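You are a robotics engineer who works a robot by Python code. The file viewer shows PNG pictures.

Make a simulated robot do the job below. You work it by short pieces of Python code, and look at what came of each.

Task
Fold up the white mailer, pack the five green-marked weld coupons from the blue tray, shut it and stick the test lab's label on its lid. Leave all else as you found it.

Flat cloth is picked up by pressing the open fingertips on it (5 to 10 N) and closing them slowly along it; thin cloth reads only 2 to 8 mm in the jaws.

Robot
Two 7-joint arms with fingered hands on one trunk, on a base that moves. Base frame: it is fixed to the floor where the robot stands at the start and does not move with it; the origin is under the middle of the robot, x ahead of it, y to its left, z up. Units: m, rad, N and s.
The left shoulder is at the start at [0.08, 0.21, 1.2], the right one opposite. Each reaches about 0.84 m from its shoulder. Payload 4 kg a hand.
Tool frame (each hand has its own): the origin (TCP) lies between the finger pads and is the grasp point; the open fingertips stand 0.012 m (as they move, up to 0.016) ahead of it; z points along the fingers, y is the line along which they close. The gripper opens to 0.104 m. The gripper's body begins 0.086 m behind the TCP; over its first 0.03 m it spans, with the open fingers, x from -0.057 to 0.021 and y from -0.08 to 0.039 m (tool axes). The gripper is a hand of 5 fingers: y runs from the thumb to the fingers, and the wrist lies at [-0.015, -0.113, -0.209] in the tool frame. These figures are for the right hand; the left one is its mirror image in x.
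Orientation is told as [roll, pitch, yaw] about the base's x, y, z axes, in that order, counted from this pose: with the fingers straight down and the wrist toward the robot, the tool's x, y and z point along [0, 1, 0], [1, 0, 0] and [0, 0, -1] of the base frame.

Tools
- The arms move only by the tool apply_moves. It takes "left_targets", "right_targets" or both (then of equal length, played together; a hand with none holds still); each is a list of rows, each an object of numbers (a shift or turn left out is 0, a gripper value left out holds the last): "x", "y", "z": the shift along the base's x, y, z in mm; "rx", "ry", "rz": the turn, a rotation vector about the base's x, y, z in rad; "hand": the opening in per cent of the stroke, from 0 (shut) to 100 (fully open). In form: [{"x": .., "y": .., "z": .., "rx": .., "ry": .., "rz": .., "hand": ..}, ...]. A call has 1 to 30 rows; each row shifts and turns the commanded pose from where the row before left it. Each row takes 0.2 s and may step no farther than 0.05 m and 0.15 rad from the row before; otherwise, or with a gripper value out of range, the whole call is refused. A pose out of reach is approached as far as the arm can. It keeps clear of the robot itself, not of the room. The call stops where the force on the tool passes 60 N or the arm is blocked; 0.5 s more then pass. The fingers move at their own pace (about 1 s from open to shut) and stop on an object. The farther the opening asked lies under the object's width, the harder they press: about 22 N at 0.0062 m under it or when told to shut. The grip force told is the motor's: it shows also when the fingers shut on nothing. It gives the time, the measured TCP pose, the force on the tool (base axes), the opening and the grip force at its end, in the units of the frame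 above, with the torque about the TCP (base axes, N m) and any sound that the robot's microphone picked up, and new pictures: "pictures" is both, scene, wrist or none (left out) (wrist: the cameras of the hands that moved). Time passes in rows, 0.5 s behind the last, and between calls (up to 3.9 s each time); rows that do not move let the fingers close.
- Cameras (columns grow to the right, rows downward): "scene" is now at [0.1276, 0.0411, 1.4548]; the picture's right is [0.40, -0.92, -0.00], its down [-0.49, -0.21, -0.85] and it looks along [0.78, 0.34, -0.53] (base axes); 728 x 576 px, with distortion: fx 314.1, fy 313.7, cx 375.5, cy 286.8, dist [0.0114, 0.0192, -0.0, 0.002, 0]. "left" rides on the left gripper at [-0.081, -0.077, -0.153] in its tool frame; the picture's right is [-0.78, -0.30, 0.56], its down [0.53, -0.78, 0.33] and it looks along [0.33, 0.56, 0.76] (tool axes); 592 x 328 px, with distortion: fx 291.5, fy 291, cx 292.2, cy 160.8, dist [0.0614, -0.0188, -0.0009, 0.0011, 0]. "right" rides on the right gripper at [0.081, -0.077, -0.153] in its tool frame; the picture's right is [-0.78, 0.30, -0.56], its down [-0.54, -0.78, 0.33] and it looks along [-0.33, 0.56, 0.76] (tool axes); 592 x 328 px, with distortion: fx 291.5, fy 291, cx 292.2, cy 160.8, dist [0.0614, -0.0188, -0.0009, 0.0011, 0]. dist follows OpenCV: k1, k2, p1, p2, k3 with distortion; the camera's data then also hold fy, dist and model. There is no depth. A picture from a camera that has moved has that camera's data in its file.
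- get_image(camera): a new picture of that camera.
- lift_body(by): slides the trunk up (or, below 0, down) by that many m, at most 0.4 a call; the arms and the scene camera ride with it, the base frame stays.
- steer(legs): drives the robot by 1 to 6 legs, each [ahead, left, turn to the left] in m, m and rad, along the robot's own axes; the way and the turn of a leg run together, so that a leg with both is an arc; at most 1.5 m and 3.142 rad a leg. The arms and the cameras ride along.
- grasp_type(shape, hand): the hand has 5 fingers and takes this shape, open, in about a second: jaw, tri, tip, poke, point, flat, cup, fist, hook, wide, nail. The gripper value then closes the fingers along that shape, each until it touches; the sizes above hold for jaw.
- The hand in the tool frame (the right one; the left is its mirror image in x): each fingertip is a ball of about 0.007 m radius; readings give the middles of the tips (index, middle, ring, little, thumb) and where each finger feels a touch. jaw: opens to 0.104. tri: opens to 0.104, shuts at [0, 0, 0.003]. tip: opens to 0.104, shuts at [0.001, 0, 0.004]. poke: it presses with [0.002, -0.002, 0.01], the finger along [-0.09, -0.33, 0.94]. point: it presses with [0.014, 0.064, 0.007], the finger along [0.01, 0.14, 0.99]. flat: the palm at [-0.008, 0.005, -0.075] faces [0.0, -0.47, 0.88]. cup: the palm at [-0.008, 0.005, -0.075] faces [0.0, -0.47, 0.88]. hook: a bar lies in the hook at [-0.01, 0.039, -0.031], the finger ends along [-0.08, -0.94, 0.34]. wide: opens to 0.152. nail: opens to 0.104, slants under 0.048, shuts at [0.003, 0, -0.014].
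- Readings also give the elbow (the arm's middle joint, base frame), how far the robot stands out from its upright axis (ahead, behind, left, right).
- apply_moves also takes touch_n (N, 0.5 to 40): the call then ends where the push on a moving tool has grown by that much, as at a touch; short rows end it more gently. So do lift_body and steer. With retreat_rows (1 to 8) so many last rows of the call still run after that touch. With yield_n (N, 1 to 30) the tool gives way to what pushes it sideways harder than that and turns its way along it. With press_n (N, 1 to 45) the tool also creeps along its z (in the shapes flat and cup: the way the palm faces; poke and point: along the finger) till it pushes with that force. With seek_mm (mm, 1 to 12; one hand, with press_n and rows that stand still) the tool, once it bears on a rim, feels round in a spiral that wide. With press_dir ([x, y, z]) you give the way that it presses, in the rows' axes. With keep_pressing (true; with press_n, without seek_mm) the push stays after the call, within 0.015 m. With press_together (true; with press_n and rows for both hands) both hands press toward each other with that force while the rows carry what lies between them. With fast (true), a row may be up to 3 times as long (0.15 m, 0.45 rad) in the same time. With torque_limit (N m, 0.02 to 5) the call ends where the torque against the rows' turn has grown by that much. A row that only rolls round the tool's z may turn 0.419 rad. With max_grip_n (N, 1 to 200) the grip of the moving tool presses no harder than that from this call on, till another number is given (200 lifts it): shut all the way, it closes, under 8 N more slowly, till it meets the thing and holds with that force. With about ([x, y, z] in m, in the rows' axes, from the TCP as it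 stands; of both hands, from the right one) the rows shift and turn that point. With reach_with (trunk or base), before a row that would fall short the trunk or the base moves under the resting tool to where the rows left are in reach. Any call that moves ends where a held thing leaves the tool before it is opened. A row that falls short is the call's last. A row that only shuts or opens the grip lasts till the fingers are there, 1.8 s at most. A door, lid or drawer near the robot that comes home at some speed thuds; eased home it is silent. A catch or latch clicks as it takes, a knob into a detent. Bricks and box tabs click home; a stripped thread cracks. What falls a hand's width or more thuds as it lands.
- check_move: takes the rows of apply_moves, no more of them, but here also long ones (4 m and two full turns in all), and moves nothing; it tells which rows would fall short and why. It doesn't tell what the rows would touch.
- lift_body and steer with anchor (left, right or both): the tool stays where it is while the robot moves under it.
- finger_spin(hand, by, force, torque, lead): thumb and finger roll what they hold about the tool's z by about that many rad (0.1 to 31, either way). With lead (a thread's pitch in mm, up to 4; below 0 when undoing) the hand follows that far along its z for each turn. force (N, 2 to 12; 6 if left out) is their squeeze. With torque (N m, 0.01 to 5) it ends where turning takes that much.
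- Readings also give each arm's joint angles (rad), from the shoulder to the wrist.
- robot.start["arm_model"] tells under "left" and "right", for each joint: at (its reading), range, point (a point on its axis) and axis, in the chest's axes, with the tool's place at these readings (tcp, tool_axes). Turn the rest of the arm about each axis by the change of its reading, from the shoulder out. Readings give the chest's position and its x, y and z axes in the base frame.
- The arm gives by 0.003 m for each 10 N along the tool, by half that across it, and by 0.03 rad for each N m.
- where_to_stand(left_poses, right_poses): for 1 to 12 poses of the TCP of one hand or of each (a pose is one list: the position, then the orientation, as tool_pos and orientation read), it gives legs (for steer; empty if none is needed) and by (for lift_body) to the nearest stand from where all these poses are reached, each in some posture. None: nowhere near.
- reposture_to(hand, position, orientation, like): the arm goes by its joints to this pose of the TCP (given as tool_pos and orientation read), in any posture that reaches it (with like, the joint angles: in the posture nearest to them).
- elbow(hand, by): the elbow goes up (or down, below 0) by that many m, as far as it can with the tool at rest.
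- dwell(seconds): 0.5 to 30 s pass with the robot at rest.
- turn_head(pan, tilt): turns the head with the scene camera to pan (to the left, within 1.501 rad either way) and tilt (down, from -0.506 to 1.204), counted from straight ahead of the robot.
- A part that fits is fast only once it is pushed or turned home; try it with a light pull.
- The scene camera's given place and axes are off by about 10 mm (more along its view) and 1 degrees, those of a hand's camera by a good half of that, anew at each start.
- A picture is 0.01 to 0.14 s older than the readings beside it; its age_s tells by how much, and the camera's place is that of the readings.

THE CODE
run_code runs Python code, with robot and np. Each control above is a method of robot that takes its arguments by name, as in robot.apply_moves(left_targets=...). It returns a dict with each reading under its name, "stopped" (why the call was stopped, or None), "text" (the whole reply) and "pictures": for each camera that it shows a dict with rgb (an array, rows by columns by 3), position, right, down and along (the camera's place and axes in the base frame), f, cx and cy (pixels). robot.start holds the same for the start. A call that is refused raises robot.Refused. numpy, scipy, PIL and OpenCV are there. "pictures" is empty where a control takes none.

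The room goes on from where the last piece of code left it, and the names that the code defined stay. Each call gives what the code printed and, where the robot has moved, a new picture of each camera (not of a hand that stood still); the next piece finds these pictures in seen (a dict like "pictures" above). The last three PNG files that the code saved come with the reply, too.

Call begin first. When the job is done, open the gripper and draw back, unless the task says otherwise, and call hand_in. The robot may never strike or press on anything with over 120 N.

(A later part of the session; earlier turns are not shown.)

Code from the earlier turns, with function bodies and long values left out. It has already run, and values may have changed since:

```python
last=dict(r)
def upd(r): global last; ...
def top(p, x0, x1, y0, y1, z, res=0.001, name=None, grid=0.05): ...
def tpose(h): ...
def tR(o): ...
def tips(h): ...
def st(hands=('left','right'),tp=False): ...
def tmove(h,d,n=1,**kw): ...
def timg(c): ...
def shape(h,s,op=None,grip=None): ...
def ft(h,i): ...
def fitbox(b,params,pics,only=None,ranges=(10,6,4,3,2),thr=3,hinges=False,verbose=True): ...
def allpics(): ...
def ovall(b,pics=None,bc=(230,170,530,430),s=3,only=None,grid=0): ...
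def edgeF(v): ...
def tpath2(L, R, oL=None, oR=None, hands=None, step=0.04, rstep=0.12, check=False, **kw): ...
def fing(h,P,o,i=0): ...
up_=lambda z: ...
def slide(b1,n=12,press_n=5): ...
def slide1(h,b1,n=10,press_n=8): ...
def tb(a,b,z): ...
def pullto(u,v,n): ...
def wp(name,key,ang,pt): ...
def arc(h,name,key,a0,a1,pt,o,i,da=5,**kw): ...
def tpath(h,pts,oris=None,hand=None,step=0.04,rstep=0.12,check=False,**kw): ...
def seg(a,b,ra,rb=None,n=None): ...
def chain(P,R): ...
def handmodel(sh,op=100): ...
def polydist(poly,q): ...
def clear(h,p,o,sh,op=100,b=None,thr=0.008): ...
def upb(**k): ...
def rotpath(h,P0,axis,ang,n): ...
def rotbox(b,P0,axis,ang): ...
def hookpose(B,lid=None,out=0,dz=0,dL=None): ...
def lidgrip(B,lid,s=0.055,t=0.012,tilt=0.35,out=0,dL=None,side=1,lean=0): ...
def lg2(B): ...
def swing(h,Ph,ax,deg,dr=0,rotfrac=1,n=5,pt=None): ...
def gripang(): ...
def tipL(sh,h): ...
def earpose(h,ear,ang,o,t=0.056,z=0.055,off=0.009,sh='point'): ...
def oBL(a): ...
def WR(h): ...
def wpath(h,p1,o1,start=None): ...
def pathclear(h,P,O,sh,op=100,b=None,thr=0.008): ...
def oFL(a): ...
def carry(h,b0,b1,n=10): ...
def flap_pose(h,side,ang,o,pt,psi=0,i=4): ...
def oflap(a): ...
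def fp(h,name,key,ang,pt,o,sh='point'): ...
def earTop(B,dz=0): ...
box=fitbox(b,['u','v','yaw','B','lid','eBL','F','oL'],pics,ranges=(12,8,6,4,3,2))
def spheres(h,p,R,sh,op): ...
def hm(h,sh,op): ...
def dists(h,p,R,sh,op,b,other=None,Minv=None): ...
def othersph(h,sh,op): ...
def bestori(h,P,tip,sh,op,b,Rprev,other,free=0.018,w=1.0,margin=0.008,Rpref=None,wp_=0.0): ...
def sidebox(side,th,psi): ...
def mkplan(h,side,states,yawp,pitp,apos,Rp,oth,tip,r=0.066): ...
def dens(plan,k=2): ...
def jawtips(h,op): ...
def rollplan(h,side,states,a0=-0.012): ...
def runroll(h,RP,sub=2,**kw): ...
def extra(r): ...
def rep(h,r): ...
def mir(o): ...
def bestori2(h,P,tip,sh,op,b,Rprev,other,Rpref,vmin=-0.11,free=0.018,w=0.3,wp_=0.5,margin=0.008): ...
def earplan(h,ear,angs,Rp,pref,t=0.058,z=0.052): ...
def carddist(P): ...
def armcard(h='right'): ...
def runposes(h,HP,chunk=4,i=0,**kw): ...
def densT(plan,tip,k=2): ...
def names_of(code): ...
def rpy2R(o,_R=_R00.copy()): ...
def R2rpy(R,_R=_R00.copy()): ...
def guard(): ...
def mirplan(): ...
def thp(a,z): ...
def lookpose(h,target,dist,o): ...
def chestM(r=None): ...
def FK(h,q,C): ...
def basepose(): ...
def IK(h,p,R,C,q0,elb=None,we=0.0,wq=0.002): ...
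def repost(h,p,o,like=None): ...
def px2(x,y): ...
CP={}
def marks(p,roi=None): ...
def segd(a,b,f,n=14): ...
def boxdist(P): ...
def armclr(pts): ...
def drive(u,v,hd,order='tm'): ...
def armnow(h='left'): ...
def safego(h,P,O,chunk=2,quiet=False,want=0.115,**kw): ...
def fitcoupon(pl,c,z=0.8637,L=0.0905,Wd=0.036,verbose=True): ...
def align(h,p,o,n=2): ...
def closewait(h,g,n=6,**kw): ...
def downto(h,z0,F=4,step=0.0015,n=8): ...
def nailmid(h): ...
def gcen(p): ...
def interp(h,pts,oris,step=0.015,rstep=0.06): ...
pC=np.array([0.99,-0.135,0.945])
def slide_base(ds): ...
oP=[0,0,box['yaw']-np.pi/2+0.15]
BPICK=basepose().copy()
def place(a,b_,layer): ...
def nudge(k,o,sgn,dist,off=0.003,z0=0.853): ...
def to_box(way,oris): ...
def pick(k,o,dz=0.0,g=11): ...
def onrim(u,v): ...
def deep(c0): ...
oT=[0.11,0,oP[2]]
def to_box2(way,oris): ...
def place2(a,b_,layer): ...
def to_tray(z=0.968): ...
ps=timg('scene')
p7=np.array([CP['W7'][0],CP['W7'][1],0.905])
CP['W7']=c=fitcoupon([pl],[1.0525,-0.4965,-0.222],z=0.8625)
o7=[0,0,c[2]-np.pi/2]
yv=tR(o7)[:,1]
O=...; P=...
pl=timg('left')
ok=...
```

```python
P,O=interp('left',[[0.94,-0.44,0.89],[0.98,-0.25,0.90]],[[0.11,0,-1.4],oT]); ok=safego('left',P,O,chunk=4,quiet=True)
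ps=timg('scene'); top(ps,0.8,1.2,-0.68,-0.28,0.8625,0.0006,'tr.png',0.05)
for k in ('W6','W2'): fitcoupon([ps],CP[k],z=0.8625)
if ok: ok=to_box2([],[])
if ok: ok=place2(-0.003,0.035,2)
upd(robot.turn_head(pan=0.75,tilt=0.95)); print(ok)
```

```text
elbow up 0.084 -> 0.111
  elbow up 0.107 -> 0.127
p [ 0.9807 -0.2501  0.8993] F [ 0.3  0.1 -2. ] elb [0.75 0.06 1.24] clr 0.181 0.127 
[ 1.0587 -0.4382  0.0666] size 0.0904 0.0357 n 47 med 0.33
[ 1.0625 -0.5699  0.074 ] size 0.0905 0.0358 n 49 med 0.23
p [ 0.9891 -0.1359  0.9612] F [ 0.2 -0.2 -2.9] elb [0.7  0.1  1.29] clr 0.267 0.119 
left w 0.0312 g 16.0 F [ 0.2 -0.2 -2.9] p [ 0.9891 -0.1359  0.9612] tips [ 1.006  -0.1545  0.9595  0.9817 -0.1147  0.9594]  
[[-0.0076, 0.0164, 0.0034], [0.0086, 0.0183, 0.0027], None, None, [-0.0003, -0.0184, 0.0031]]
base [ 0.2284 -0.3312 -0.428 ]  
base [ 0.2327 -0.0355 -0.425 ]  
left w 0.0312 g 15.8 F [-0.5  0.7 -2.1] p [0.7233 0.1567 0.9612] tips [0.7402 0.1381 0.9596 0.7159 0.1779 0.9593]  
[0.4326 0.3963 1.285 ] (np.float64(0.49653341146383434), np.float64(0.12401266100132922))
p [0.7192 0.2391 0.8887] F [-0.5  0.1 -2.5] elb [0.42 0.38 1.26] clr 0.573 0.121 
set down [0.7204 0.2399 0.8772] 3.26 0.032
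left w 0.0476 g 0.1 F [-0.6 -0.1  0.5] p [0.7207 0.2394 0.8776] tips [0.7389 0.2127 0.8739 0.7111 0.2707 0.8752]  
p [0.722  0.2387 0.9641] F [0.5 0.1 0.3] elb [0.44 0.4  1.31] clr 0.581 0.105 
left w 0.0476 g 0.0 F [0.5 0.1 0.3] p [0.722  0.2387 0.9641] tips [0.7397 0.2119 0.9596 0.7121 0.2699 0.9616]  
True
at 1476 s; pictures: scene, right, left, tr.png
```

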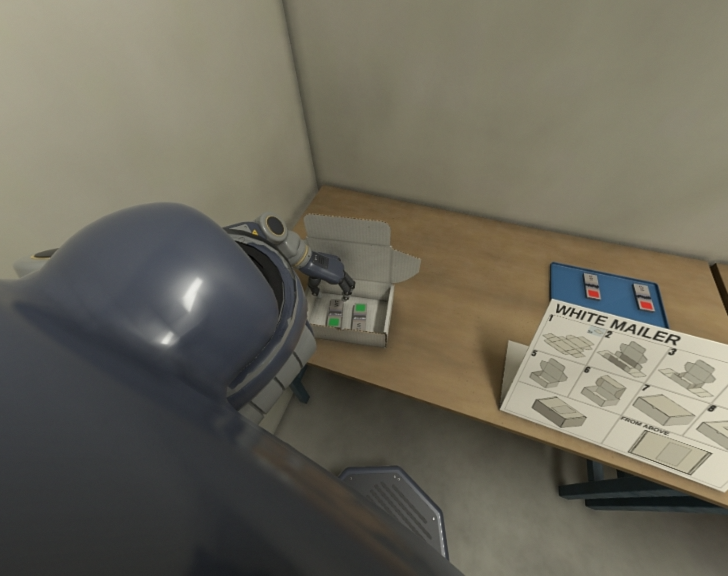

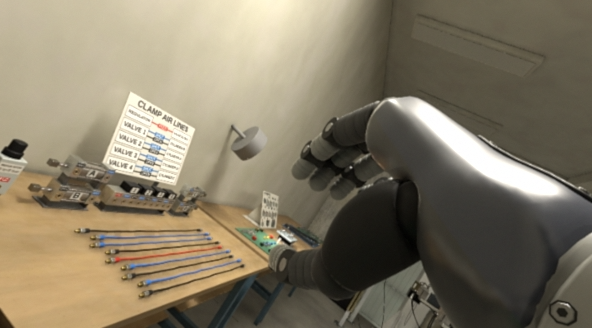

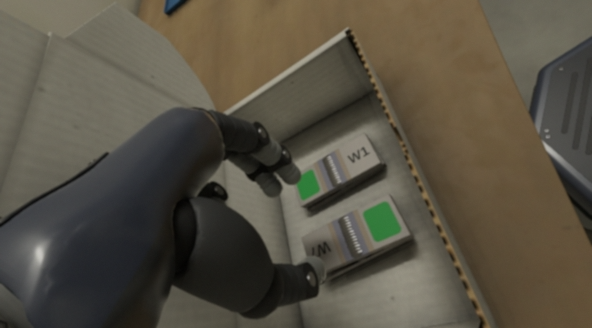

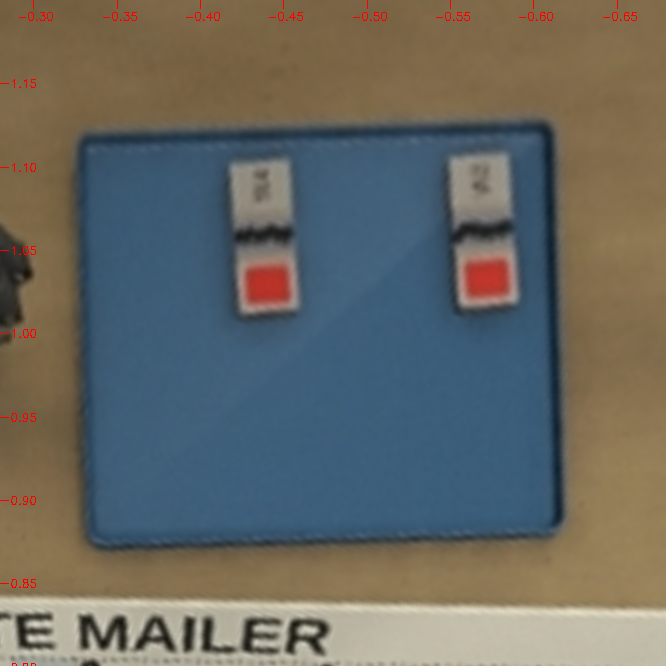

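```python
P,O=interp('left',[[0.70,0.20,1.02],[0.62,0.05,1.10]],[oP,[0,-0.2,-1.0]],step=0.03,rstep=0.1); ok=safego('left',P,O,chunk=4,quiet=True)
C=chestM(); print(C[:3,3],last['left_joint angles'],last['right_joint angles'])
pL=np.array([0.63,0.0,1.13]); oL=[0,-0.45,-0.6]
qL,pts,e1,e2=IK('left',pL,tR(oL),C,np.array([0.0,0.1,0,2,0,-1.2,0]),np.array([0.35,0.15,1.1]),0.05); print(qL,pts[3],pts[5],e1,e2)
pR=np.array([0.50,-0.42,1.2]); oR=[0,-0.5,-0.3]
qR,pts,e1,e2=IK('right',pR,tR(oR),C,np.array([0.0,0.1,0,2,0,-1.2,0]),np.array([0.15,-0.32,1.1]),0.05); print(qR,pts[3],pts[5],e1,e2)
print(tpose('right')[0])
```

```text
p [0.6219 0.0512 1.1007] F [-0.3  0.6  0.4] elb [0.48 0.4  1.49] clr 0.494 0.292 
[ 0.2324 -0.036   1.4131] [1.625, 1.784, -2.45, 2.278, -0.846, -0.147, 2.061] [0.291, -0.723, 1.169, 2.386, 1.878, -0.639, -1.026]
[ 0.1789 -0.6722  0.1294  2.4356  0.6373 -0.7953 -0.6206] [0.1929 0.17   1.1905] [0.4791 0.1214 1.269 ] 8.682419652335364e-06 0.00017674045148157106
[-0.4905 -0.2844  0.8713  2.44    0.5929 -1.1302 -0.2728] [ 0.1185 -0.2503  1.1288] [ 0.3047 -0.3752  1.3292] 4.473677018817981e-06 6.279654440844827e-05
[ 0.2821 -0.557   1.3002]
at 1480 s; pictures: scene, left
```

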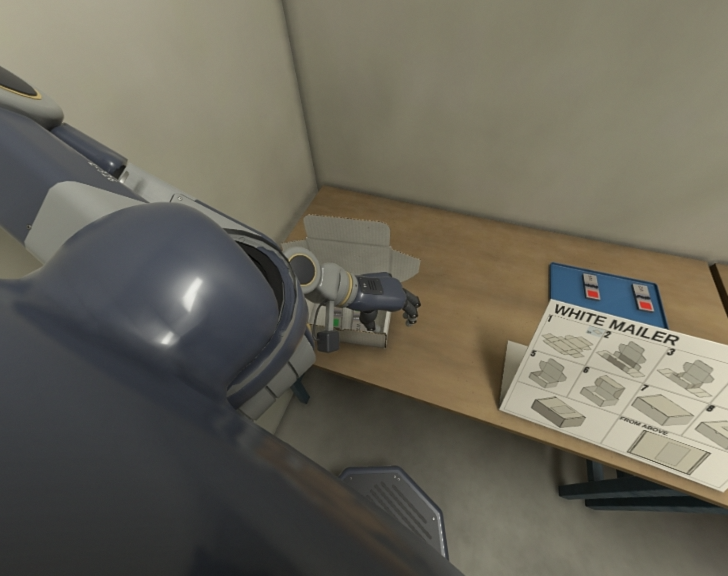

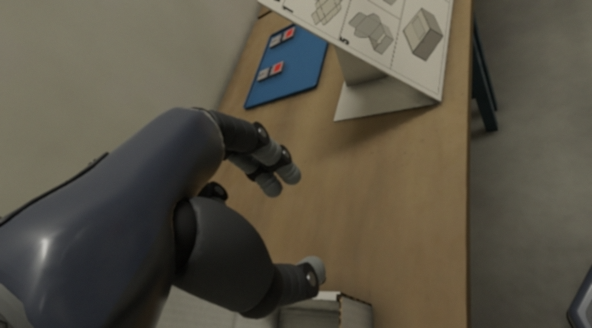

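```python
import inspect
print(box)
print(basepose())
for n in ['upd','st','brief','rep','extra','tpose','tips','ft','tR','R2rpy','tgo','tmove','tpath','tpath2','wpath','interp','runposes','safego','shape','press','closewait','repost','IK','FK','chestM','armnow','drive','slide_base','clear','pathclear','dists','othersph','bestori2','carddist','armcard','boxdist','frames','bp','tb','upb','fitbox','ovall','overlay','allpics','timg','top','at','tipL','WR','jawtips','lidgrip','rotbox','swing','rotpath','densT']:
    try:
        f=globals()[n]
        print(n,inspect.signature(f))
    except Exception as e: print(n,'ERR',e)
```

```text
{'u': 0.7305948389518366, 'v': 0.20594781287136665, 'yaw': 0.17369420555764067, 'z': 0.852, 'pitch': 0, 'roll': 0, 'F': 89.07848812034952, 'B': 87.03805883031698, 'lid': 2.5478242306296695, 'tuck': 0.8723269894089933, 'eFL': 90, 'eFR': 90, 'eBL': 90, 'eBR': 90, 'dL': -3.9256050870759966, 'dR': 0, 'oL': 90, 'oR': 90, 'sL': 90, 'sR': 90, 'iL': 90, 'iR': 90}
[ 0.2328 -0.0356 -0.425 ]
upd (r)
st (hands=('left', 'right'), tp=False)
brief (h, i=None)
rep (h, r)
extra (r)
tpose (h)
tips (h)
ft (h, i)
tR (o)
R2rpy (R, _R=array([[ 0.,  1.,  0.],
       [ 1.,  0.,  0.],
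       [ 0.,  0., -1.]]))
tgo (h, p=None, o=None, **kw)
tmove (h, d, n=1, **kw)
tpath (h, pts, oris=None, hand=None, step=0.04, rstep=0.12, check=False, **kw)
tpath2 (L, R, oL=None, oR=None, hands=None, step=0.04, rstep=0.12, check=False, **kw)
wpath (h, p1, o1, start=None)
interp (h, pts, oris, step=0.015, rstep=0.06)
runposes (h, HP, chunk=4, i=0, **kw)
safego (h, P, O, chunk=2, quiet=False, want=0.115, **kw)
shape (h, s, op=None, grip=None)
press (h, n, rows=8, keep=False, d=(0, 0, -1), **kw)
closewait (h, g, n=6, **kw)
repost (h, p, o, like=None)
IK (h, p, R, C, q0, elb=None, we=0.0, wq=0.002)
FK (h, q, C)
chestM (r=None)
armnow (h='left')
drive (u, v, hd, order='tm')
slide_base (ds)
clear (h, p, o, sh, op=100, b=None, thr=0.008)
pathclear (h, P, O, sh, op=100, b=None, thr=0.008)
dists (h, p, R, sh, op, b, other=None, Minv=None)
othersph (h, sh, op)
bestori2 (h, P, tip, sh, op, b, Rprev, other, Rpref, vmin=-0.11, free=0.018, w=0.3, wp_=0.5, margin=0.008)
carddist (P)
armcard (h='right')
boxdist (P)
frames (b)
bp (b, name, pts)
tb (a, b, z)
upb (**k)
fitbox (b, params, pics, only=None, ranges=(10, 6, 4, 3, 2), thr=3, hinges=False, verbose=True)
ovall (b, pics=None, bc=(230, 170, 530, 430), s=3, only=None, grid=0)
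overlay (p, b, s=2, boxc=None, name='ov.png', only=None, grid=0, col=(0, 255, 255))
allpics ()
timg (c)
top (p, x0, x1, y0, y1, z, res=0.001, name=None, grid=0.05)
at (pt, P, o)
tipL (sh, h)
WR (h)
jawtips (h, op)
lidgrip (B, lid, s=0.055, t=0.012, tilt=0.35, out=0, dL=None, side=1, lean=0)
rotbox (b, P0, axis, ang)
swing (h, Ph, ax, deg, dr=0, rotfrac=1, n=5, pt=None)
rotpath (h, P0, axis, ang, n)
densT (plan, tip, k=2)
at 1480 s; pictures: none, as the robot has not moved
```

```python
st()
pics=allpics()
from PIL import Image
for c in pics:
    Image.fromarray(pics[c]['rgb']).save(f'p_{c}.png')
print(pL,oL,qL); print(pR,oR,qR)
```

```text
t 1480.4 stopped None
left tri p [0.6219 0.0512 1.1007] o [ 0.    -0.195 -1.   ] F [-0.3  0.6  0.4] w 0.0476 g 0.1 q [1.625, 1.784, -2.45, 2.278, -0.846, -0.147, 2.061] elb [0.484 0.398 1.494]
right jaw p [ 0.2821 -0.557   1.3002] o [ 0.003 -1.002 -0.883] F [ 0.3  0.1 -0.9] w 0.0469 g 0.0 q [0.291, -0.723, 1.169, 2.386, 1.878, -0.639, -1.026] elb [ 0.076 -0.111  1.192]
   left joints allow a turn about the tool's z of : [4.887, -2.094]
Traceback (most recent call last):
  File "code184", line 6, in <module>
    Image.fromarray(pics[c]['rgb']).save(f'p_{c}.png')
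                    ~~~~^^^
TypeError: list indices must be integers or slices, not dict
at 1480 s; pictures: none, as the robot has not moved
```

```python
print(type(pics),[list(p.keys()) for p in pics])
for i,p in enumerate(pics):
    Image.fromarray(p['rgb']).save(f'p_{i}.png')
print(pL,oL,qL); print(pR,oR,qR)
import dis
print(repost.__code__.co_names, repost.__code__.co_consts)
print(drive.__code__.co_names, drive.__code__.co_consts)
```

```text
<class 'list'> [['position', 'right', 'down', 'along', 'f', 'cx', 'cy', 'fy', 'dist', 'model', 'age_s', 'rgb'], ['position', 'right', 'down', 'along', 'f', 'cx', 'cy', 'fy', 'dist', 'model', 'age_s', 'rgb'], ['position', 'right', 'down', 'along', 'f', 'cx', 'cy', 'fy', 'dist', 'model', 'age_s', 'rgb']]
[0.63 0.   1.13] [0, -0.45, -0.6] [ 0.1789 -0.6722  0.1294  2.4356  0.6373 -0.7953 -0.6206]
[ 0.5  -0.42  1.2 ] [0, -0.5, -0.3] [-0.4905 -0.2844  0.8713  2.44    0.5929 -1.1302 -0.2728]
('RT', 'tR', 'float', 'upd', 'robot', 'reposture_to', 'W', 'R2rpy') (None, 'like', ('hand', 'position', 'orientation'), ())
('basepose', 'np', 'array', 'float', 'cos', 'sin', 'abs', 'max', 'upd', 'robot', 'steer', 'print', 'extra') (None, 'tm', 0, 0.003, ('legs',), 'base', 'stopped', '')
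at 1480 s; pictures: p_0.png, p_1.png, p_2.png
```

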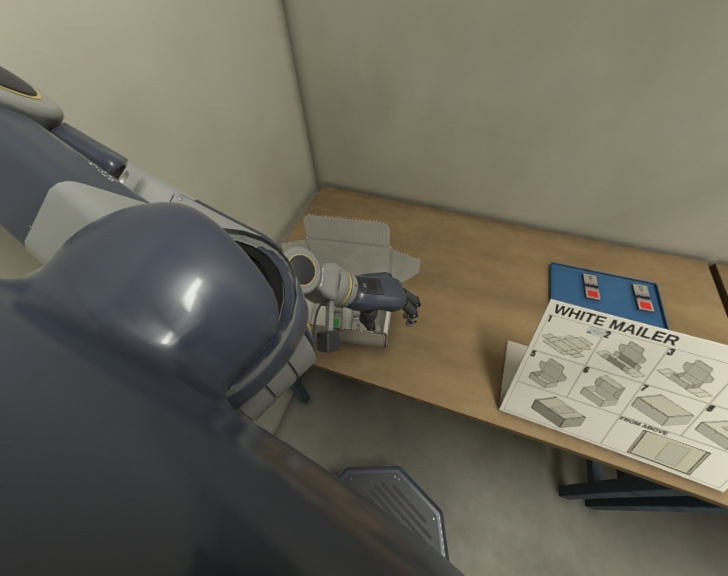

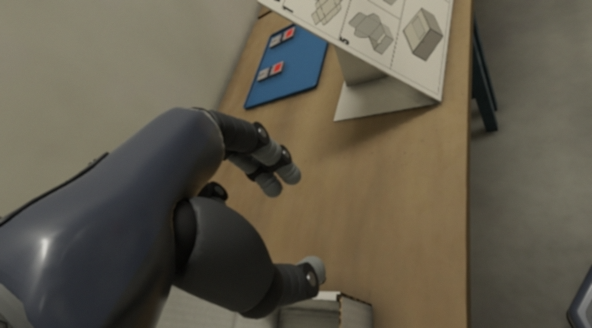

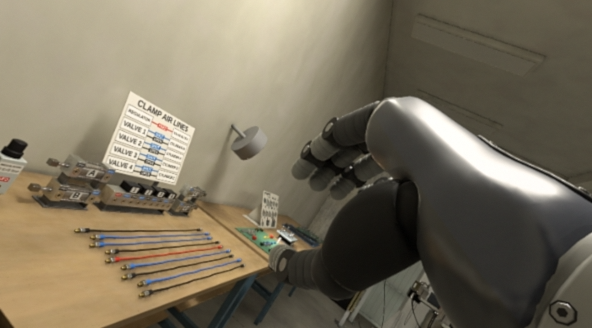

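```python
C=chestM()
q0=np.array([1.625,1.784,-2.45,2.278,-0.846,-0.147,2.061])
out=FK('left',q0,C)
print(type(out),len(out))
for x in out: print(np.round(x,3) if not isinstance(x,list) else [np.round(y,3) for y in x])
```

```text
<class 'tuple'> 3
[0.619 0.053 1.103]
[[ 0.841  0.531  0.106]
 [ 0.541 -0.825 -0.165]
 [-0.     0.197 -0.98 ]]
[[0.389 0.123 1.483]
 [0.389 0.123 1.413]
 [0.421 0.205 1.432]
 [0.483 0.398 1.492]
 [0.495 0.322 1.43 ]
 [0.549 0.189 1.286]
 [0.577 0.145 1.239]]
at 1480 s; pictures: none, as the robot has not moved
```

```python
for f in np.linspace(0,1,11):
    q=q0+(qL-q0)*f
    p,R,J=FK('left',q,C)
    print(round(f,1),'tcp',p.round(3),'z',R[:,2].round(2),'elb',J[3].round(3),'wr',J[5].round(3))
```

```text
0.0 tcp [0.619 0.053 1.103] z [ 0.11 -0.17 -0.98] elb [0.483 0.398 1.492] wr [0.549 0.189 1.286]
0.1 tcp [ 0.643 -0.074  1.18 ] z [ 0.28 -0.45 -0.85] elb [0.524 0.392 1.415] wr [0.566 0.118 1.299]
0.2 tcp [ 0.644 -0.157  1.281] z [ 0.38 -0.69 -0.62] elb [0.553 0.363 1.338] wr [0.566 0.063 1.326]
0.3 tcp [ 0.643 -0.191  1.378] z [ 0.45 -0.81 -0.38] elb [0.564 0.318 1.265] wr [0.56  0.031 1.357]
0.4 tcp [ 0.655 -0.185  1.447] z [ 0.52 -0.83 -0.2 ] elb [0.552 0.263 1.203] wr [0.554 0.02  1.38 ]
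0.5 tcp [ 0.682 -0.158  1.474] z [ 0.6  -0.79 -0.13] elb [0.516 0.208 1.154] wr [0.552 0.023 1.389]
0.6 tcp [ 0.712 -0.127  1.452] z [ 0.67 -0.72 -0.19] elb [0.46  0.163 1.124] wr [0.551 0.034 1.379]
0.7 tcp [ 0.729 -0.101  1.389] z [ 0.68 -0.64 -0.34] elb [0.391 0.135 1.113] wr [0.546 0.048 1.355]
0.8 tcp [ 0.723 -0.077  1.302] z [ 0.63 -0.55 -0.55] elb [0.317 0.127 1.121] wr [0.532 0.066 1.322]
0.9 tcp [ 0.687 -0.046  1.209] z [ 0.51 -0.43 -0.75] elb [0.249 0.14  1.148] wr [0.509 0.089 1.29 ]
1.0 tcp [ 0.63 -0.    1.13] z [ 0.36 -0.25 -0.9 ] elb [0.193 0.17  1.191] wr [0.479 0.121 1.269]
at 1480 s; pictures: none, as the robot has not moved
```

```python
r=repost('left',pL,oL,qL)
st()
```

```text
t 1486.5 stopped None
left tri p [ 0.6303 -0.0002  1.1294] o [ 0.    -0.452 -0.603] F [-0.2  0.3 -0.3] w 0.0476 g 0.1 q [0.176, -0.681, 0.138, 2.45, 0.646, -0.799, -0.621] elb [0.193 0.17  1.188]
right jaw p [ 0.2792 -0.5561  1.3019] o [ 0.004 -1.002 -0.888] F [-0.2  0.4  0.1] w 0.0469 g 0.1 q [0.278, -0.726, 1.187, 2.391, 1.873, -0.637, -1.007] elb [ 0.073 -0.117  1.192]
at 1487 s; pictures: scene, left
```

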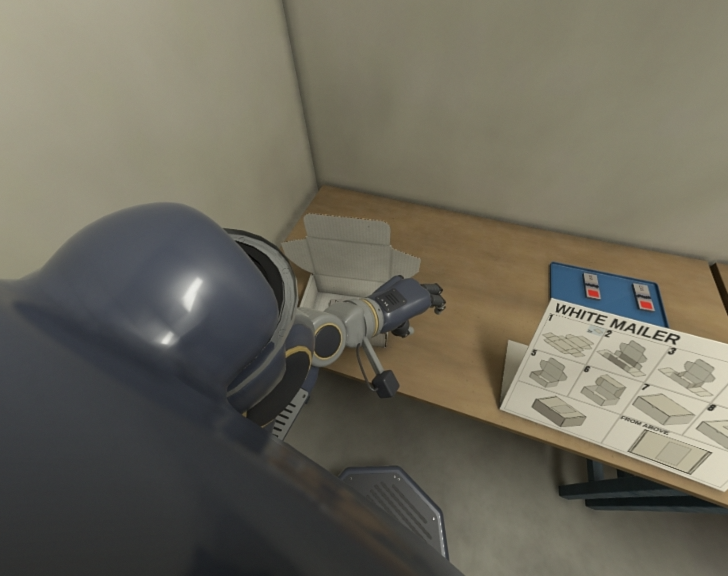

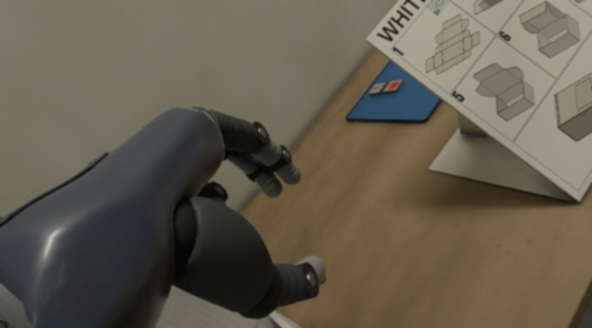

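```python
C=chestM()
q0=np.array([0.278,-0.726,1.187,2.391,1.873,-0.637,-1.007])
for f in np.linspace(0,1,6):
    q=q0+(qR-q0)*f
    p,R,J=FK('right',q,C)
    print(round(f,1),'tcp',p.round(3),'z',R[:,2].round(2),'elb',J[3].round(3),'wr',J[5].round(3), carddist(p[None]))
```

```text
0.0 tcp [ 0.278 -0.556  1.3  ] z [ 0.54 -0.65 -0.54] elb [ 0.072 -0.113  1.19 ] wr [ 0.116 -0.382  1.317] [0.5131]
0.2 tcp [ 0.343 -0.537  1.273] z [ 0.6  -0.5  -0.62] elb [ 0.067 -0.147  1.173] wr [ 0.153 -0.399  1.314] [0.4433]
0.4 tcp [ 0.396 -0.511  1.247] z [ 0.61 -0.36 -0.7 ] elb [ 0.07  -0.18   1.158] wr [ 0.192 -0.407  1.313] [0.3837]
0.6 tcp [ 0.44  -0.481  1.225] z [ 0.58 -0.26 -0.78] elb [ 0.081 -0.209  1.145] wr [ 0.233 -0.405  1.315] [0.335]
0.8 tcp [ 0.474 -0.45   1.207] z [ 0.52 -0.18 -0.83] elb [ 0.097 -0.233  1.134] wr [ 0.271 -0.395  1.319] [0.2969]
1.0 tcp [ 0.5   -0.42   1.197] z [ 0.46 -0.14 -0.88] elb [ 0.119 -0.251  1.125] wr [ 0.304 -0.375  1.326] [0.2687]
at 1487 s; pictures: none, as the robot has not moved
```

```python
r=repost('right',pR,oR,qR)
st()
print(basepose())
print({k:v for k,v in last.items() if k not in('pictures','text')})
```

```text
t 1489.4 stopped None
left tri p [ 0.6307 -0.0003  1.129 ] o [ 0.002 -0.452 -0.603] F [ 0.4 -0.3  0.4] w 0.0476 g 0.0 q [0.175, -0.684, 0.138, 2.445, 0.651, -0.791, -0.628] elb [0.195 0.167 1.193]
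right jaw p [ 0.5002 -0.4205  1.2002] o [-0.    -0.498 -0.3  ] F [ 0.3  0.  -0.1] w 0.0469 g 0.1 q [-0.464, -0.279, 0.853, 2.452, 0.593, -1.143, -0.276] elb [ 0.121 -0.25   1.125]
[ 0.2328 -0.0356 -0.425 ]
{'stopped': None, 't': 1489.4, 'left_tool_pos': [0.6233, -0.0964, 1.129], 'left_orientation': [0.002, -0.452, -0.756], 'left_contact_force': [0.3, -0.4, 0.4], 'left_wrist_torque': [-0.01, 0.04, -0.03], 'left_width': 0.0476, 'left_grasp_force': 0.0, 'left_shape': 'tri', 'left_fingertips': [[-0.0093, 0.0308, 0.0039], [0.0082, 0.0311, 0.0046], [0.0256, -0.0065, -0.0551], [0.0356, -0.0081, -0.0621], [0.0006, -0.0327, 0.0025]], 'left_joint angles': [0.175, -0.684, 0.138, 2.445, 0.651, -0.791, -0.628], 'left_elbow': [0.2184, 0.1357, 1.1927], 'right_tool_pos': [0.4303, -0.4918, 1.2002], 'right_orientation': [0.0, -0.498, -0.453], 'right_contact_force': [0.3, 0.0, -0.1], 'right_wrist_torque': [0.01, 0.0, 0.02], 'right_width': 0.0469, 'right_grasp_force': 0.1, 'right_shape': 'jaw', 'right_fingertips': [[0.0063, 0.0296, 0.0034], [-0.011, 0.0304, 0.0042], [-0.027, 0.0313, 0.0003], [-0.0423, 0.0332, -0.012], [-0.0008, -0.0304, 0.0027]], 'right_joint angles': [-0.464, -0.279, 0.853, 2.452, 0.593, -1.143, -0.276], 'right_elbow': [0.0812, -0.265, 1.1254], 'trunk travel left (down, up)': [-0.785, 0.055], 'robot x, y, heading': [0.2246, -0.0707, -0.578], 'stands out': [0.45, 0.27, 0.299, 0.324], 'chest position': [0.2235, -0.0715, 1.4122], 'chest axes': [[0.8364, -0.5482, -0.0005], [0.5482, 0.8364, 0.0002], [0.0003, -0.0005, 1.0]], 'head pan, tilt': [0.749, 0.949]}
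at 1489 s; pictures: scene, right
```

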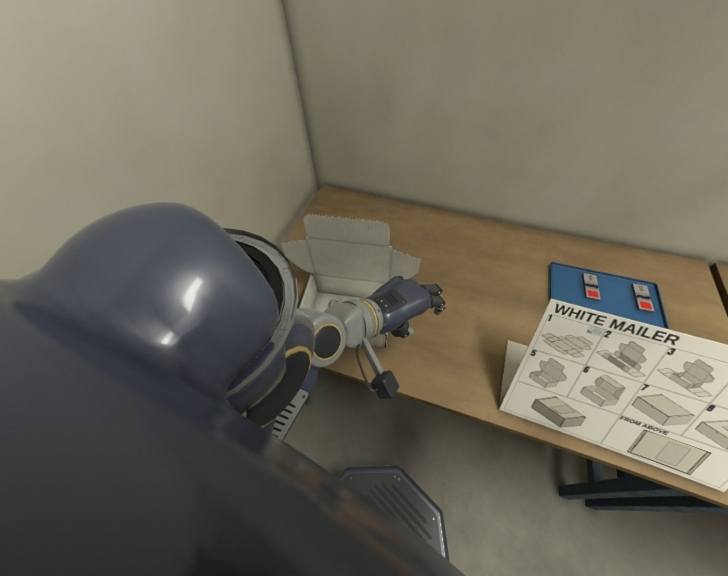

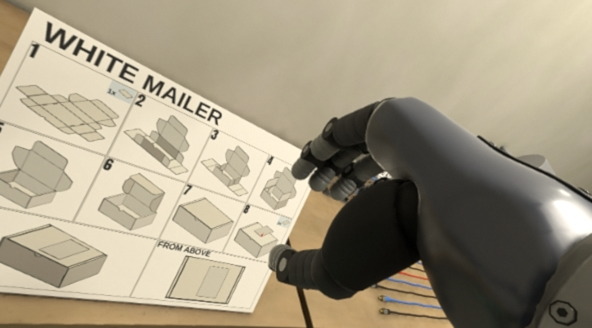

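```python
im=Image.fromarray(seen['right']['rgb']).crop((0,110,310,320)).resize((1240,840),Image.LANCZOS); im.save('card.png')
drive(0.27,0.095,0.0,order='tm')
r=robot.turn_head(pan=0.05,tilt=0.95); upd(r)
st(); print(basepose(), last['stands out'])
```

```text
base [ 0.2688  0.0909 -0.008 ]  
t 1494.0 stopped None
left tri p [0.6187 0.2845 1.1306] o [ 0.002 -0.451 -0.183] F [-1.  -0.3  0.1] w 0.0476 g 0.1 q [0.175, -0.684, 0.138, 2.445, 0.651, -0.791, -0.628] elb [0.149 0.265 1.193]
right jaw p [ 0.6711 -0.1513  1.1992] o [-0.001 -0.498  0.12 ] F [-1.3  0.9  0.1] w 0.0469 g 0.1 q [-0.464, -0.279, 0.855, 2.452, 0.595, -1.143, -0.278] elb [ 0.255 -0.146  1.128]
[ 0.2687  0.0907 -0.008 ] [0.45, 0.27, 0.299, 0.324]
at 1494 s; pictures: scene, right, left, card.png
```

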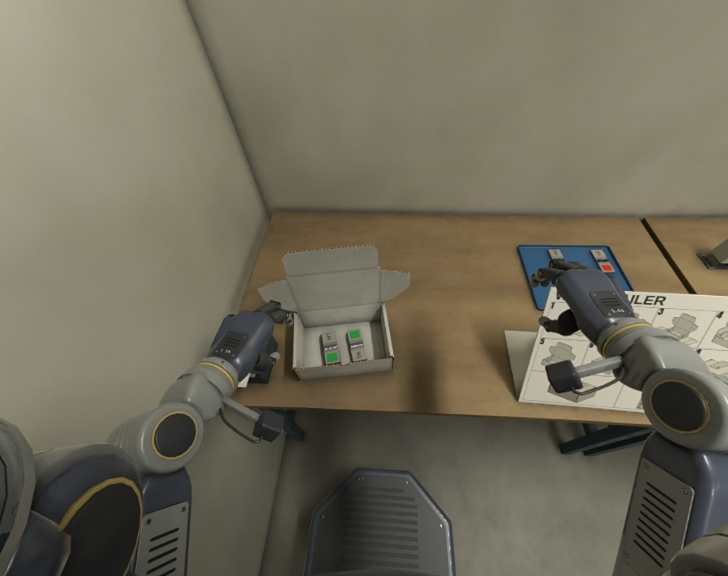

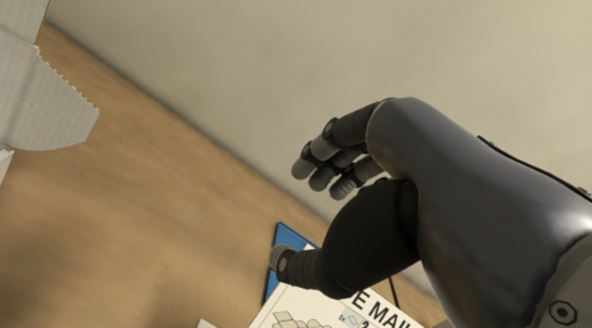

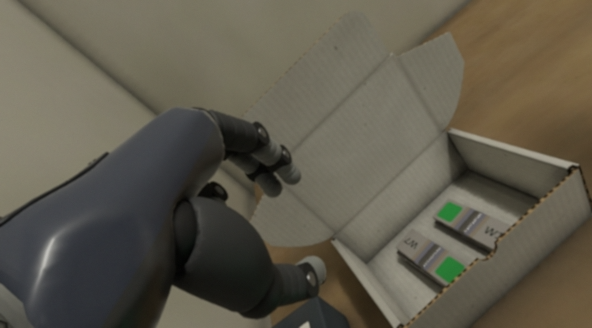

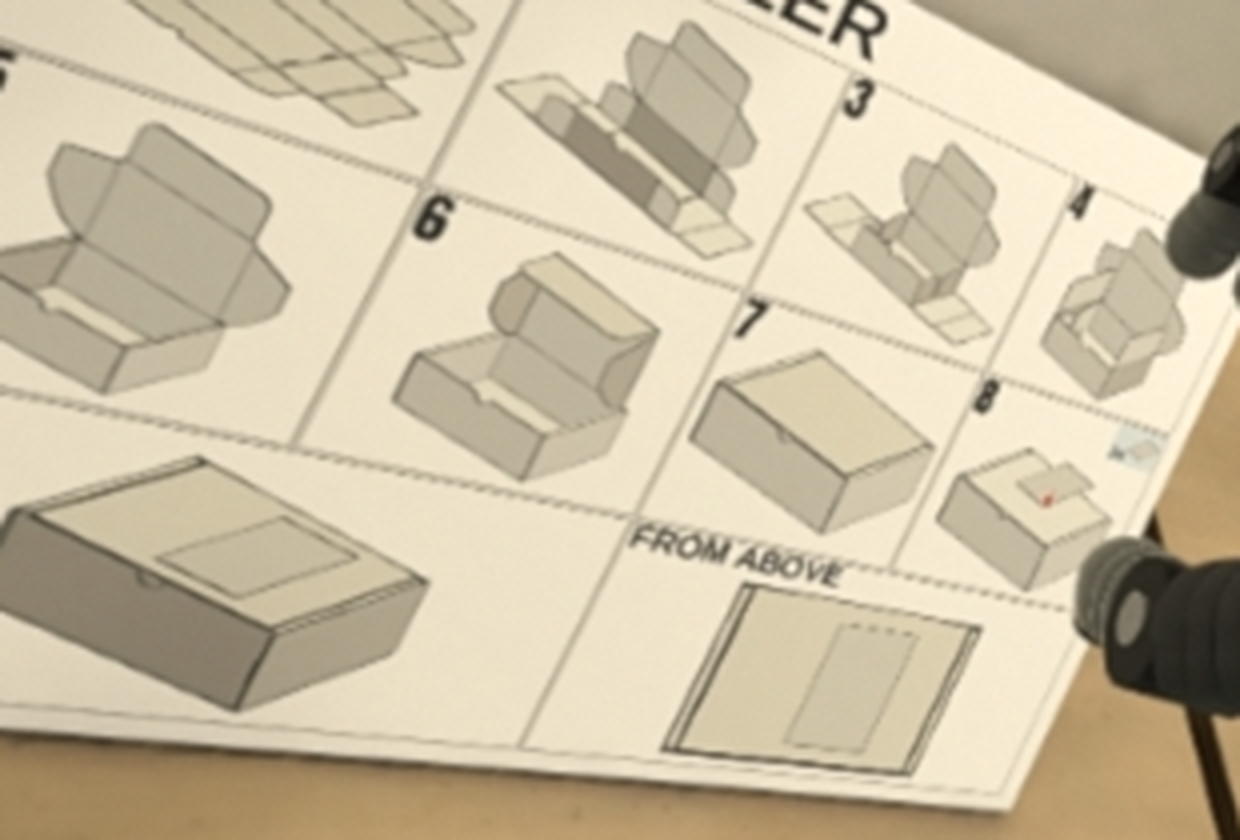

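```python
pics=allpics()
b=fitbox(box,['u','v','yaw','lid','tuck','dL','dR'],pics)
print(b if isinstance(b,dict) else type(b))
```

```text
{'u': 0.7318, 'v': 0.2066, 'yaw': 0.1698, 'lid': 2.9, 'tuck': 0.6, 'dL': -1.1, 'dR': -0.8} n [169, 104, 37] med 0.29
{'u': 0.7317513544443337, 'v': 0.2065699738968393, 'yaw': 0.16976212234594915, 'z': 0.852, 'pitch': 0, 'roll': 0, 'F': 89.07848812034952, 'B': 87.03805883031698, 'lid': 2.9299611516409656, 'tuck': 0.5742225993484539, 'eFL': 90, 'eFR': 90, 'eBL': 90, 'eBR': 90, 'dL': -1.0871074766629454, 'dR': -0.7847437112905331, 'oL': 90, 'oR': 90, 'sL': 90, 'sR': 90, 'iL': 90, 'iR': 90}
at 1494 s; pictures: none, as the robot has not moved
```

```python
upb(**{k:b[k] for k in ['u','v','yaw','lid','tuck','dL','dR']})
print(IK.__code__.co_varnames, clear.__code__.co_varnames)
def wallgrip(B,h,a=-0.02,z=0.918,pitch=0.0,roll=0.0,dy=0.0):
    sg=1 if h=='left' else -1
    c,s=np.cos(B['yaw']),np.sin(B['yaw'])
    p=np.array([B['u']+a*c-sg*0.1117*s,B['v']+a*s+sg*0.1117*c,z])
    return p,[roll,pitch,B['yaw']-sg*(1.57-dy)]
B1=dict(box); B1.update(u=0.70,v=0.10,yaw=0)
C=chestM(); print(C)
for dz in (0,-0.08,-0.14):
  C2=C.copy() if hasattr(C,'copy') else C
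  try:
    C2[2,3]+=dz
  except Exception as e:
    print(e); break
  for h in('left','right'):
    for B in (box,B1):
        p,o=wallgrip(B,h)
        res=IK(h,p,tR(o),C2,np.array(last[h+'_joint angles']))
        print(dz,h,p.round(3),[np.round(x,3) for x in res] )
```

```text
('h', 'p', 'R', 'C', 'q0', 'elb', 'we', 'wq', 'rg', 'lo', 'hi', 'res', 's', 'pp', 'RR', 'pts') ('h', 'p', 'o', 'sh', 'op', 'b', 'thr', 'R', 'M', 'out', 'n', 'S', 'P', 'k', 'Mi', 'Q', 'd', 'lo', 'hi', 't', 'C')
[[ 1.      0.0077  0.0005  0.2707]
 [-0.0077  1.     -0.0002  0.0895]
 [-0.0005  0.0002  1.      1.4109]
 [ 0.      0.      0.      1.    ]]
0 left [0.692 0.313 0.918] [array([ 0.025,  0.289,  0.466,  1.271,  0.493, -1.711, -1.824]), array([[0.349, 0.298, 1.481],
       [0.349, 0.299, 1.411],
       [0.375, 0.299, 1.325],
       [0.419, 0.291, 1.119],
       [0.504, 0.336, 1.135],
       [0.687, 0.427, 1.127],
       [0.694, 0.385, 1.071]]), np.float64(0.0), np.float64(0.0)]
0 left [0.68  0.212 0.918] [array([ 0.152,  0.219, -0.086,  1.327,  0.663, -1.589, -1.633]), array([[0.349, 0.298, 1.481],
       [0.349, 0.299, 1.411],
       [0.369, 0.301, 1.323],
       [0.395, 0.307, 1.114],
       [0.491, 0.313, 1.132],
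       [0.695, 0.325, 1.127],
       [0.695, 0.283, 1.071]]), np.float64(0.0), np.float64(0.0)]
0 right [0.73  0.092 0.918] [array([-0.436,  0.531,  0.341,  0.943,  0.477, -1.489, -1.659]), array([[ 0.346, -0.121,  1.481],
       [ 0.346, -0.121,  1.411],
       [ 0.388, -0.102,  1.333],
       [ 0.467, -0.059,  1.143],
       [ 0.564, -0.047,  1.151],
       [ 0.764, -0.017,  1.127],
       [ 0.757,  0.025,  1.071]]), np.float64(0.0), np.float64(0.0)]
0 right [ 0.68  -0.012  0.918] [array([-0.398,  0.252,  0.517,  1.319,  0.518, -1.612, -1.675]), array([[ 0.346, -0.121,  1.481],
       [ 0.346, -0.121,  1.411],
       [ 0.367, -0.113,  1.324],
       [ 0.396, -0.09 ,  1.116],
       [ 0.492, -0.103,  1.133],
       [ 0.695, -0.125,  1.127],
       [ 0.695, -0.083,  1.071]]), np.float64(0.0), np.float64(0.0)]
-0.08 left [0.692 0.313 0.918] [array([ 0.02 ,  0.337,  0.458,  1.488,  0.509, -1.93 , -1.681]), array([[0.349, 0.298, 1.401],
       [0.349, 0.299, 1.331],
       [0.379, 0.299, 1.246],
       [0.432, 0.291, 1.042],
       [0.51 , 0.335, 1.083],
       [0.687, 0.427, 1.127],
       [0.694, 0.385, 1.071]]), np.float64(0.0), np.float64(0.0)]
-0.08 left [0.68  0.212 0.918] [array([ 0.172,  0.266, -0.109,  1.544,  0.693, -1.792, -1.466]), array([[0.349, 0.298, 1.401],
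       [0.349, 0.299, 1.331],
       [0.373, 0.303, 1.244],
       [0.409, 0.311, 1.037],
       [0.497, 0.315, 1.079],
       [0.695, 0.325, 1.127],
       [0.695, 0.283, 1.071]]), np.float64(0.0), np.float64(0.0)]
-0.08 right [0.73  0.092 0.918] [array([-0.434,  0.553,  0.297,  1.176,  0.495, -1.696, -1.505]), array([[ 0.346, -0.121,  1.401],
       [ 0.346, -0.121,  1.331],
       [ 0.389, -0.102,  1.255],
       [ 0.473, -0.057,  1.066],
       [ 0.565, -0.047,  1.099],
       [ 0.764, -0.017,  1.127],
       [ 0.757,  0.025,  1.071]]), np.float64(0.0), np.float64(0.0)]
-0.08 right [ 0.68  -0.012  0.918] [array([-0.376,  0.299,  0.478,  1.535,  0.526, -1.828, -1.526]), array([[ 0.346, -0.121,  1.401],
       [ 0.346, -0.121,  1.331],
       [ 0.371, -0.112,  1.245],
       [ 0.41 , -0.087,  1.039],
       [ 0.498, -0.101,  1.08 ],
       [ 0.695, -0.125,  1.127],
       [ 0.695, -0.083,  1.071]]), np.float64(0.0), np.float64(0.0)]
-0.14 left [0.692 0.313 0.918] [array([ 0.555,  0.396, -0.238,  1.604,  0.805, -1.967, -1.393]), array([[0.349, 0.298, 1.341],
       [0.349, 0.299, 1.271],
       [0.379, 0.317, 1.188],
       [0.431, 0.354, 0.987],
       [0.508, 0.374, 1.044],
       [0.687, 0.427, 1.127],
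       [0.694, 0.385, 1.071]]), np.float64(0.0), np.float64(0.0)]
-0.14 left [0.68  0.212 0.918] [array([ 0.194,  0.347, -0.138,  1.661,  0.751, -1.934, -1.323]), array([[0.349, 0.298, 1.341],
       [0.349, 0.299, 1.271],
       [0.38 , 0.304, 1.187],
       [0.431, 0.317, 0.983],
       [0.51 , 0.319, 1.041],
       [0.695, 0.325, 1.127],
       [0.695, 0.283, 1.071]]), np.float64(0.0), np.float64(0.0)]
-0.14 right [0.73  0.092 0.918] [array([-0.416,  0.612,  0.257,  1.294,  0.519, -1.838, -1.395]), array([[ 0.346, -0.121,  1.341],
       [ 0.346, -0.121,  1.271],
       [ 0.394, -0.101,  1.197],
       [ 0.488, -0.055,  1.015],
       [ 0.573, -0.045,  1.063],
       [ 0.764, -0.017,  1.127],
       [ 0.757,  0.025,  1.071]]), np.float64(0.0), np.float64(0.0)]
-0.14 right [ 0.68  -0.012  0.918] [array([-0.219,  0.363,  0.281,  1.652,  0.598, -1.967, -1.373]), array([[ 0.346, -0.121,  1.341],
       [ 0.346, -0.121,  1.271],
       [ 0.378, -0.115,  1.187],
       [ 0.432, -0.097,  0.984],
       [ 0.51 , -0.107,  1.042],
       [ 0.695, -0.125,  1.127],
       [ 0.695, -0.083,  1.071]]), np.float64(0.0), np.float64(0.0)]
at 1494 s; pictures: none, as the robot has not moved
```

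```python
shape('left','jaw',42,14); shape('right','jaw',42,14)
pl,ol=wallgrip(box,'left'); pr,or_=wallgrip(box,'right')
print(clear('left',pl,ol,'jaw',42,box), clear('right',pr,or_,'jaw',42,box))
L=[np.array([0.64,0.30,1.08]),pl+[0,0,0.08]]; Rr=[np.array([0.66,0.03,1.10]),pr+[0,0,0.08]]
oLs=[[0,-0.1,-0.9],ol]; oRs=[[0,-0.1,1.1],or_]
print(pathclear('left',L,oLs,'jaw',42,box),pathclear('right',Rr,oRs,'jaw',42,box))
print(tpath2(L,Rr,oLs,oRs,check=True))
```

```text
[] []
{} {}
every row is in reach
left fingertips at the last pose, as now bent (base frame): [[0.726, 0.175, 0.994], [0.743, 0.175, 0.994], [0.76, 0.175, 0.998], [0.775, 0.174, 1.01], [0.731, 0.234, 0.995]]
right fingertips at the last pose, as now bent (base frame): [[0.73, 0.01, 0.995], [0.746, 0.011, 0.995], [0.763, 0.011, 0.999], [0.778, 0.013, 1.011], [0.737, -0.048, 0.996]]
at 1498 s; pictures: scene, left
```

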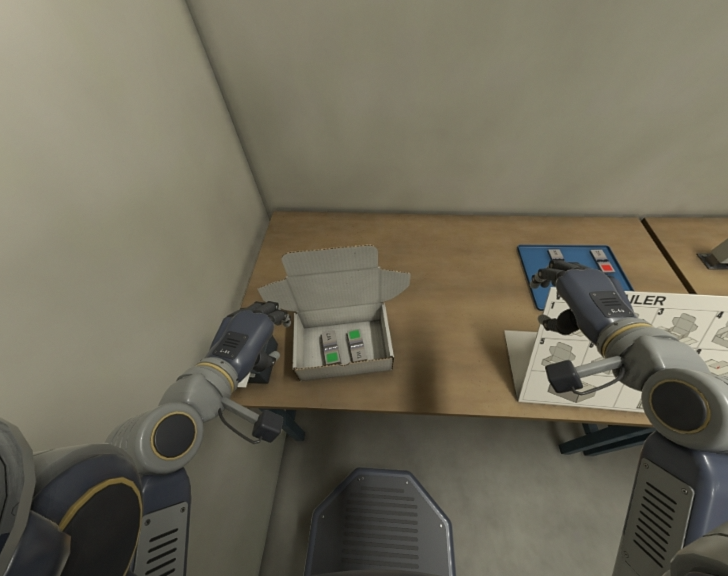

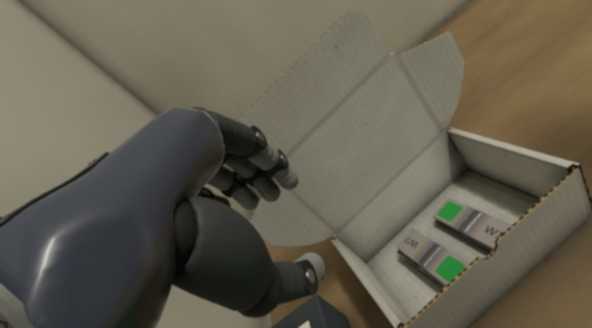

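```python
r=tpath2(L,Rr,oLs,oRs)
st()
```

```text
t 1502.2 stopped None
left jaw p [0.6923 0.3127 0.9966] o [-0.005  0.002 -1.397] F [-0.7 -0.2  0.8] w 0.0436 g 0.1 q [0.033, 0.328, 0.435, 1.497, 0.52, -1.93, -1.67] elb [0.431 0.294 1.122]
right jaw p [0.7329 0.0943 0.9987] o [ 0.002 -0.004  1.742] F [-0.7 -0.  -1. ] w 0.0441 g 0.2 q [-0.562, 0.581, 0.515, 1.187, 0.38, -1.731, -1.569] elb [ 0.47  -0.032  1.149]
   left joints allow a turn about the tool's z of : [0.175, -3.142]
   right joints allow a turn about the tool's z of : [4.189, -1.745]
at 1502 s; pictures: scene, right, left
```

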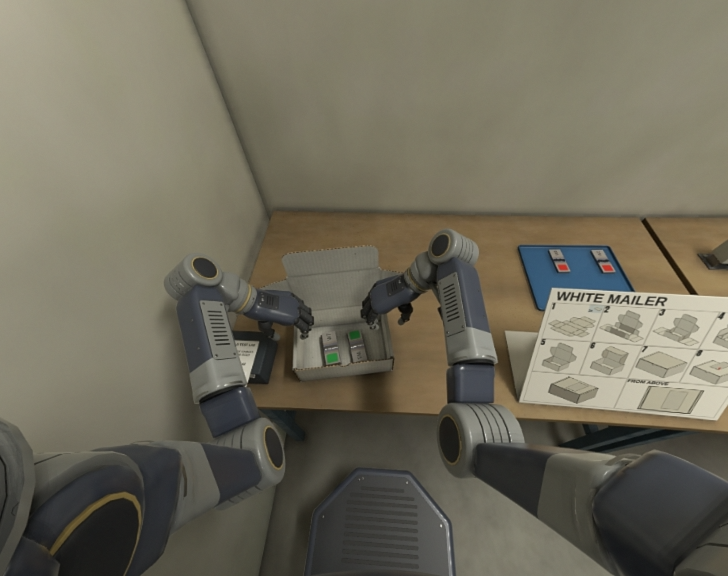

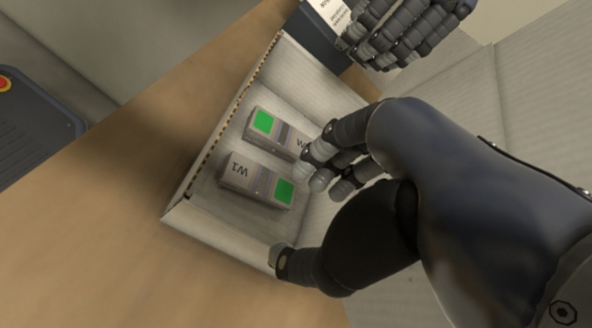

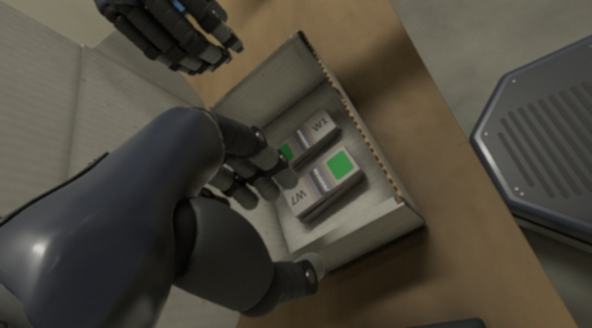

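```python
r=tpath2([pl],[pr],[ol],[or_],touch_n=4); print(r['stopped'])
st()
r=robot.apply_moves(left_targets=[{'hand':0}]+[{}]*5,right_targets=[{'hand':0}]+[{}]*5,max_grip_n=10); upd(r)
st(tp=True); print(extra(r))
```

```text
None
t 1506.2 stopped None
left jaw p [0.6892 0.3131 0.9193] o [ 0.002 -0.001 -1.397] F [ 0.2  0.1 -0.1] w 0.0436 g 0.0 q [0.047, 0.269, 0.428, 1.302, 0.517, -1.716, -1.81] elb [0.414 0.294 1.114]
right jaw p [0.7287 0.0915 0.9178] o [-0.002  0.008  1.744] F [ 0.1 -0.4 -0.5] w 0.0441 g 0.2 q [-0.532, 0.525, 0.504, 0.988, 0.393, -1.515, -1.693] elb [ 0.46  -0.046  1.143]
   left joints allow a turn about the tool's z of : [1.92, -4.712]
   right joints allow a turn about the tool's z of : [3.84, -1.047]
t 1509.2 stopped None
left jaw p [0.6894 0.3126 0.9194] o [-0.001  0.    -1.404] F [ 1.2 -3.   0.3] w 0.0041 g 9.8 q [0.047, 0.271, 0.424, 1.3, 0.515, -1.717, -1.813] elb [0.414 0.294 1.114]
[[0.6843 0.3037 0.9149]
 [0.7022 0.3059 0.9155]
 [0.7185 0.309  0.9193]
 [0.7334 0.3118 0.9308]
 [0.6877 0.3247 0.9165]]
right jaw p [0.7295 0.0931 0.9173] o [-0.004  0.006  1.749] F [-0.1  2.6  0.2] w 0.0022 g 9.9 q [-0.534, 0.527, 0.503, 0.983, 0.394, -1.517, -1.695] elb [ 0.461 -0.043  1.143]
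[[0.7227 0.0985 0.9117]
 [0.7401 0.1015 0.9133]
 [0.755  0.1051 0.9166]
 [0.7703 0.1063 0.9298]
 [0.7313 0.0807 0.9145]]
   left_mean force : [0.21, -1.67, 0.34]
   left_touch : [[-0.0061, 0.0027, 0.0046], [0.011, 0.0029, 0.0043], [0.0275, 0.0029, 0.0002], [0.0432, 0.0033, -0.0121], [-0.0003, -0.0052, 0.0035]]
   right_mean force : [0.11, 1.84, 0.4]
   right_touch : [[0.0062, 0.0024, 0.0051], [-0.0115, 0.0026, 0.0037], [-0.0271, 0.0028, 0.0007], [-0.0431, 0.0006, -0.0121], [0.0003, -0.0082, 0.0035]]
   left joints allow a turn about the tool's z of : [1.92, -4.712]
   right joints allow a turn about the tool's z of : [3.84, -1.047]
{}
at 1509 s; pictures: scene, right, left
```

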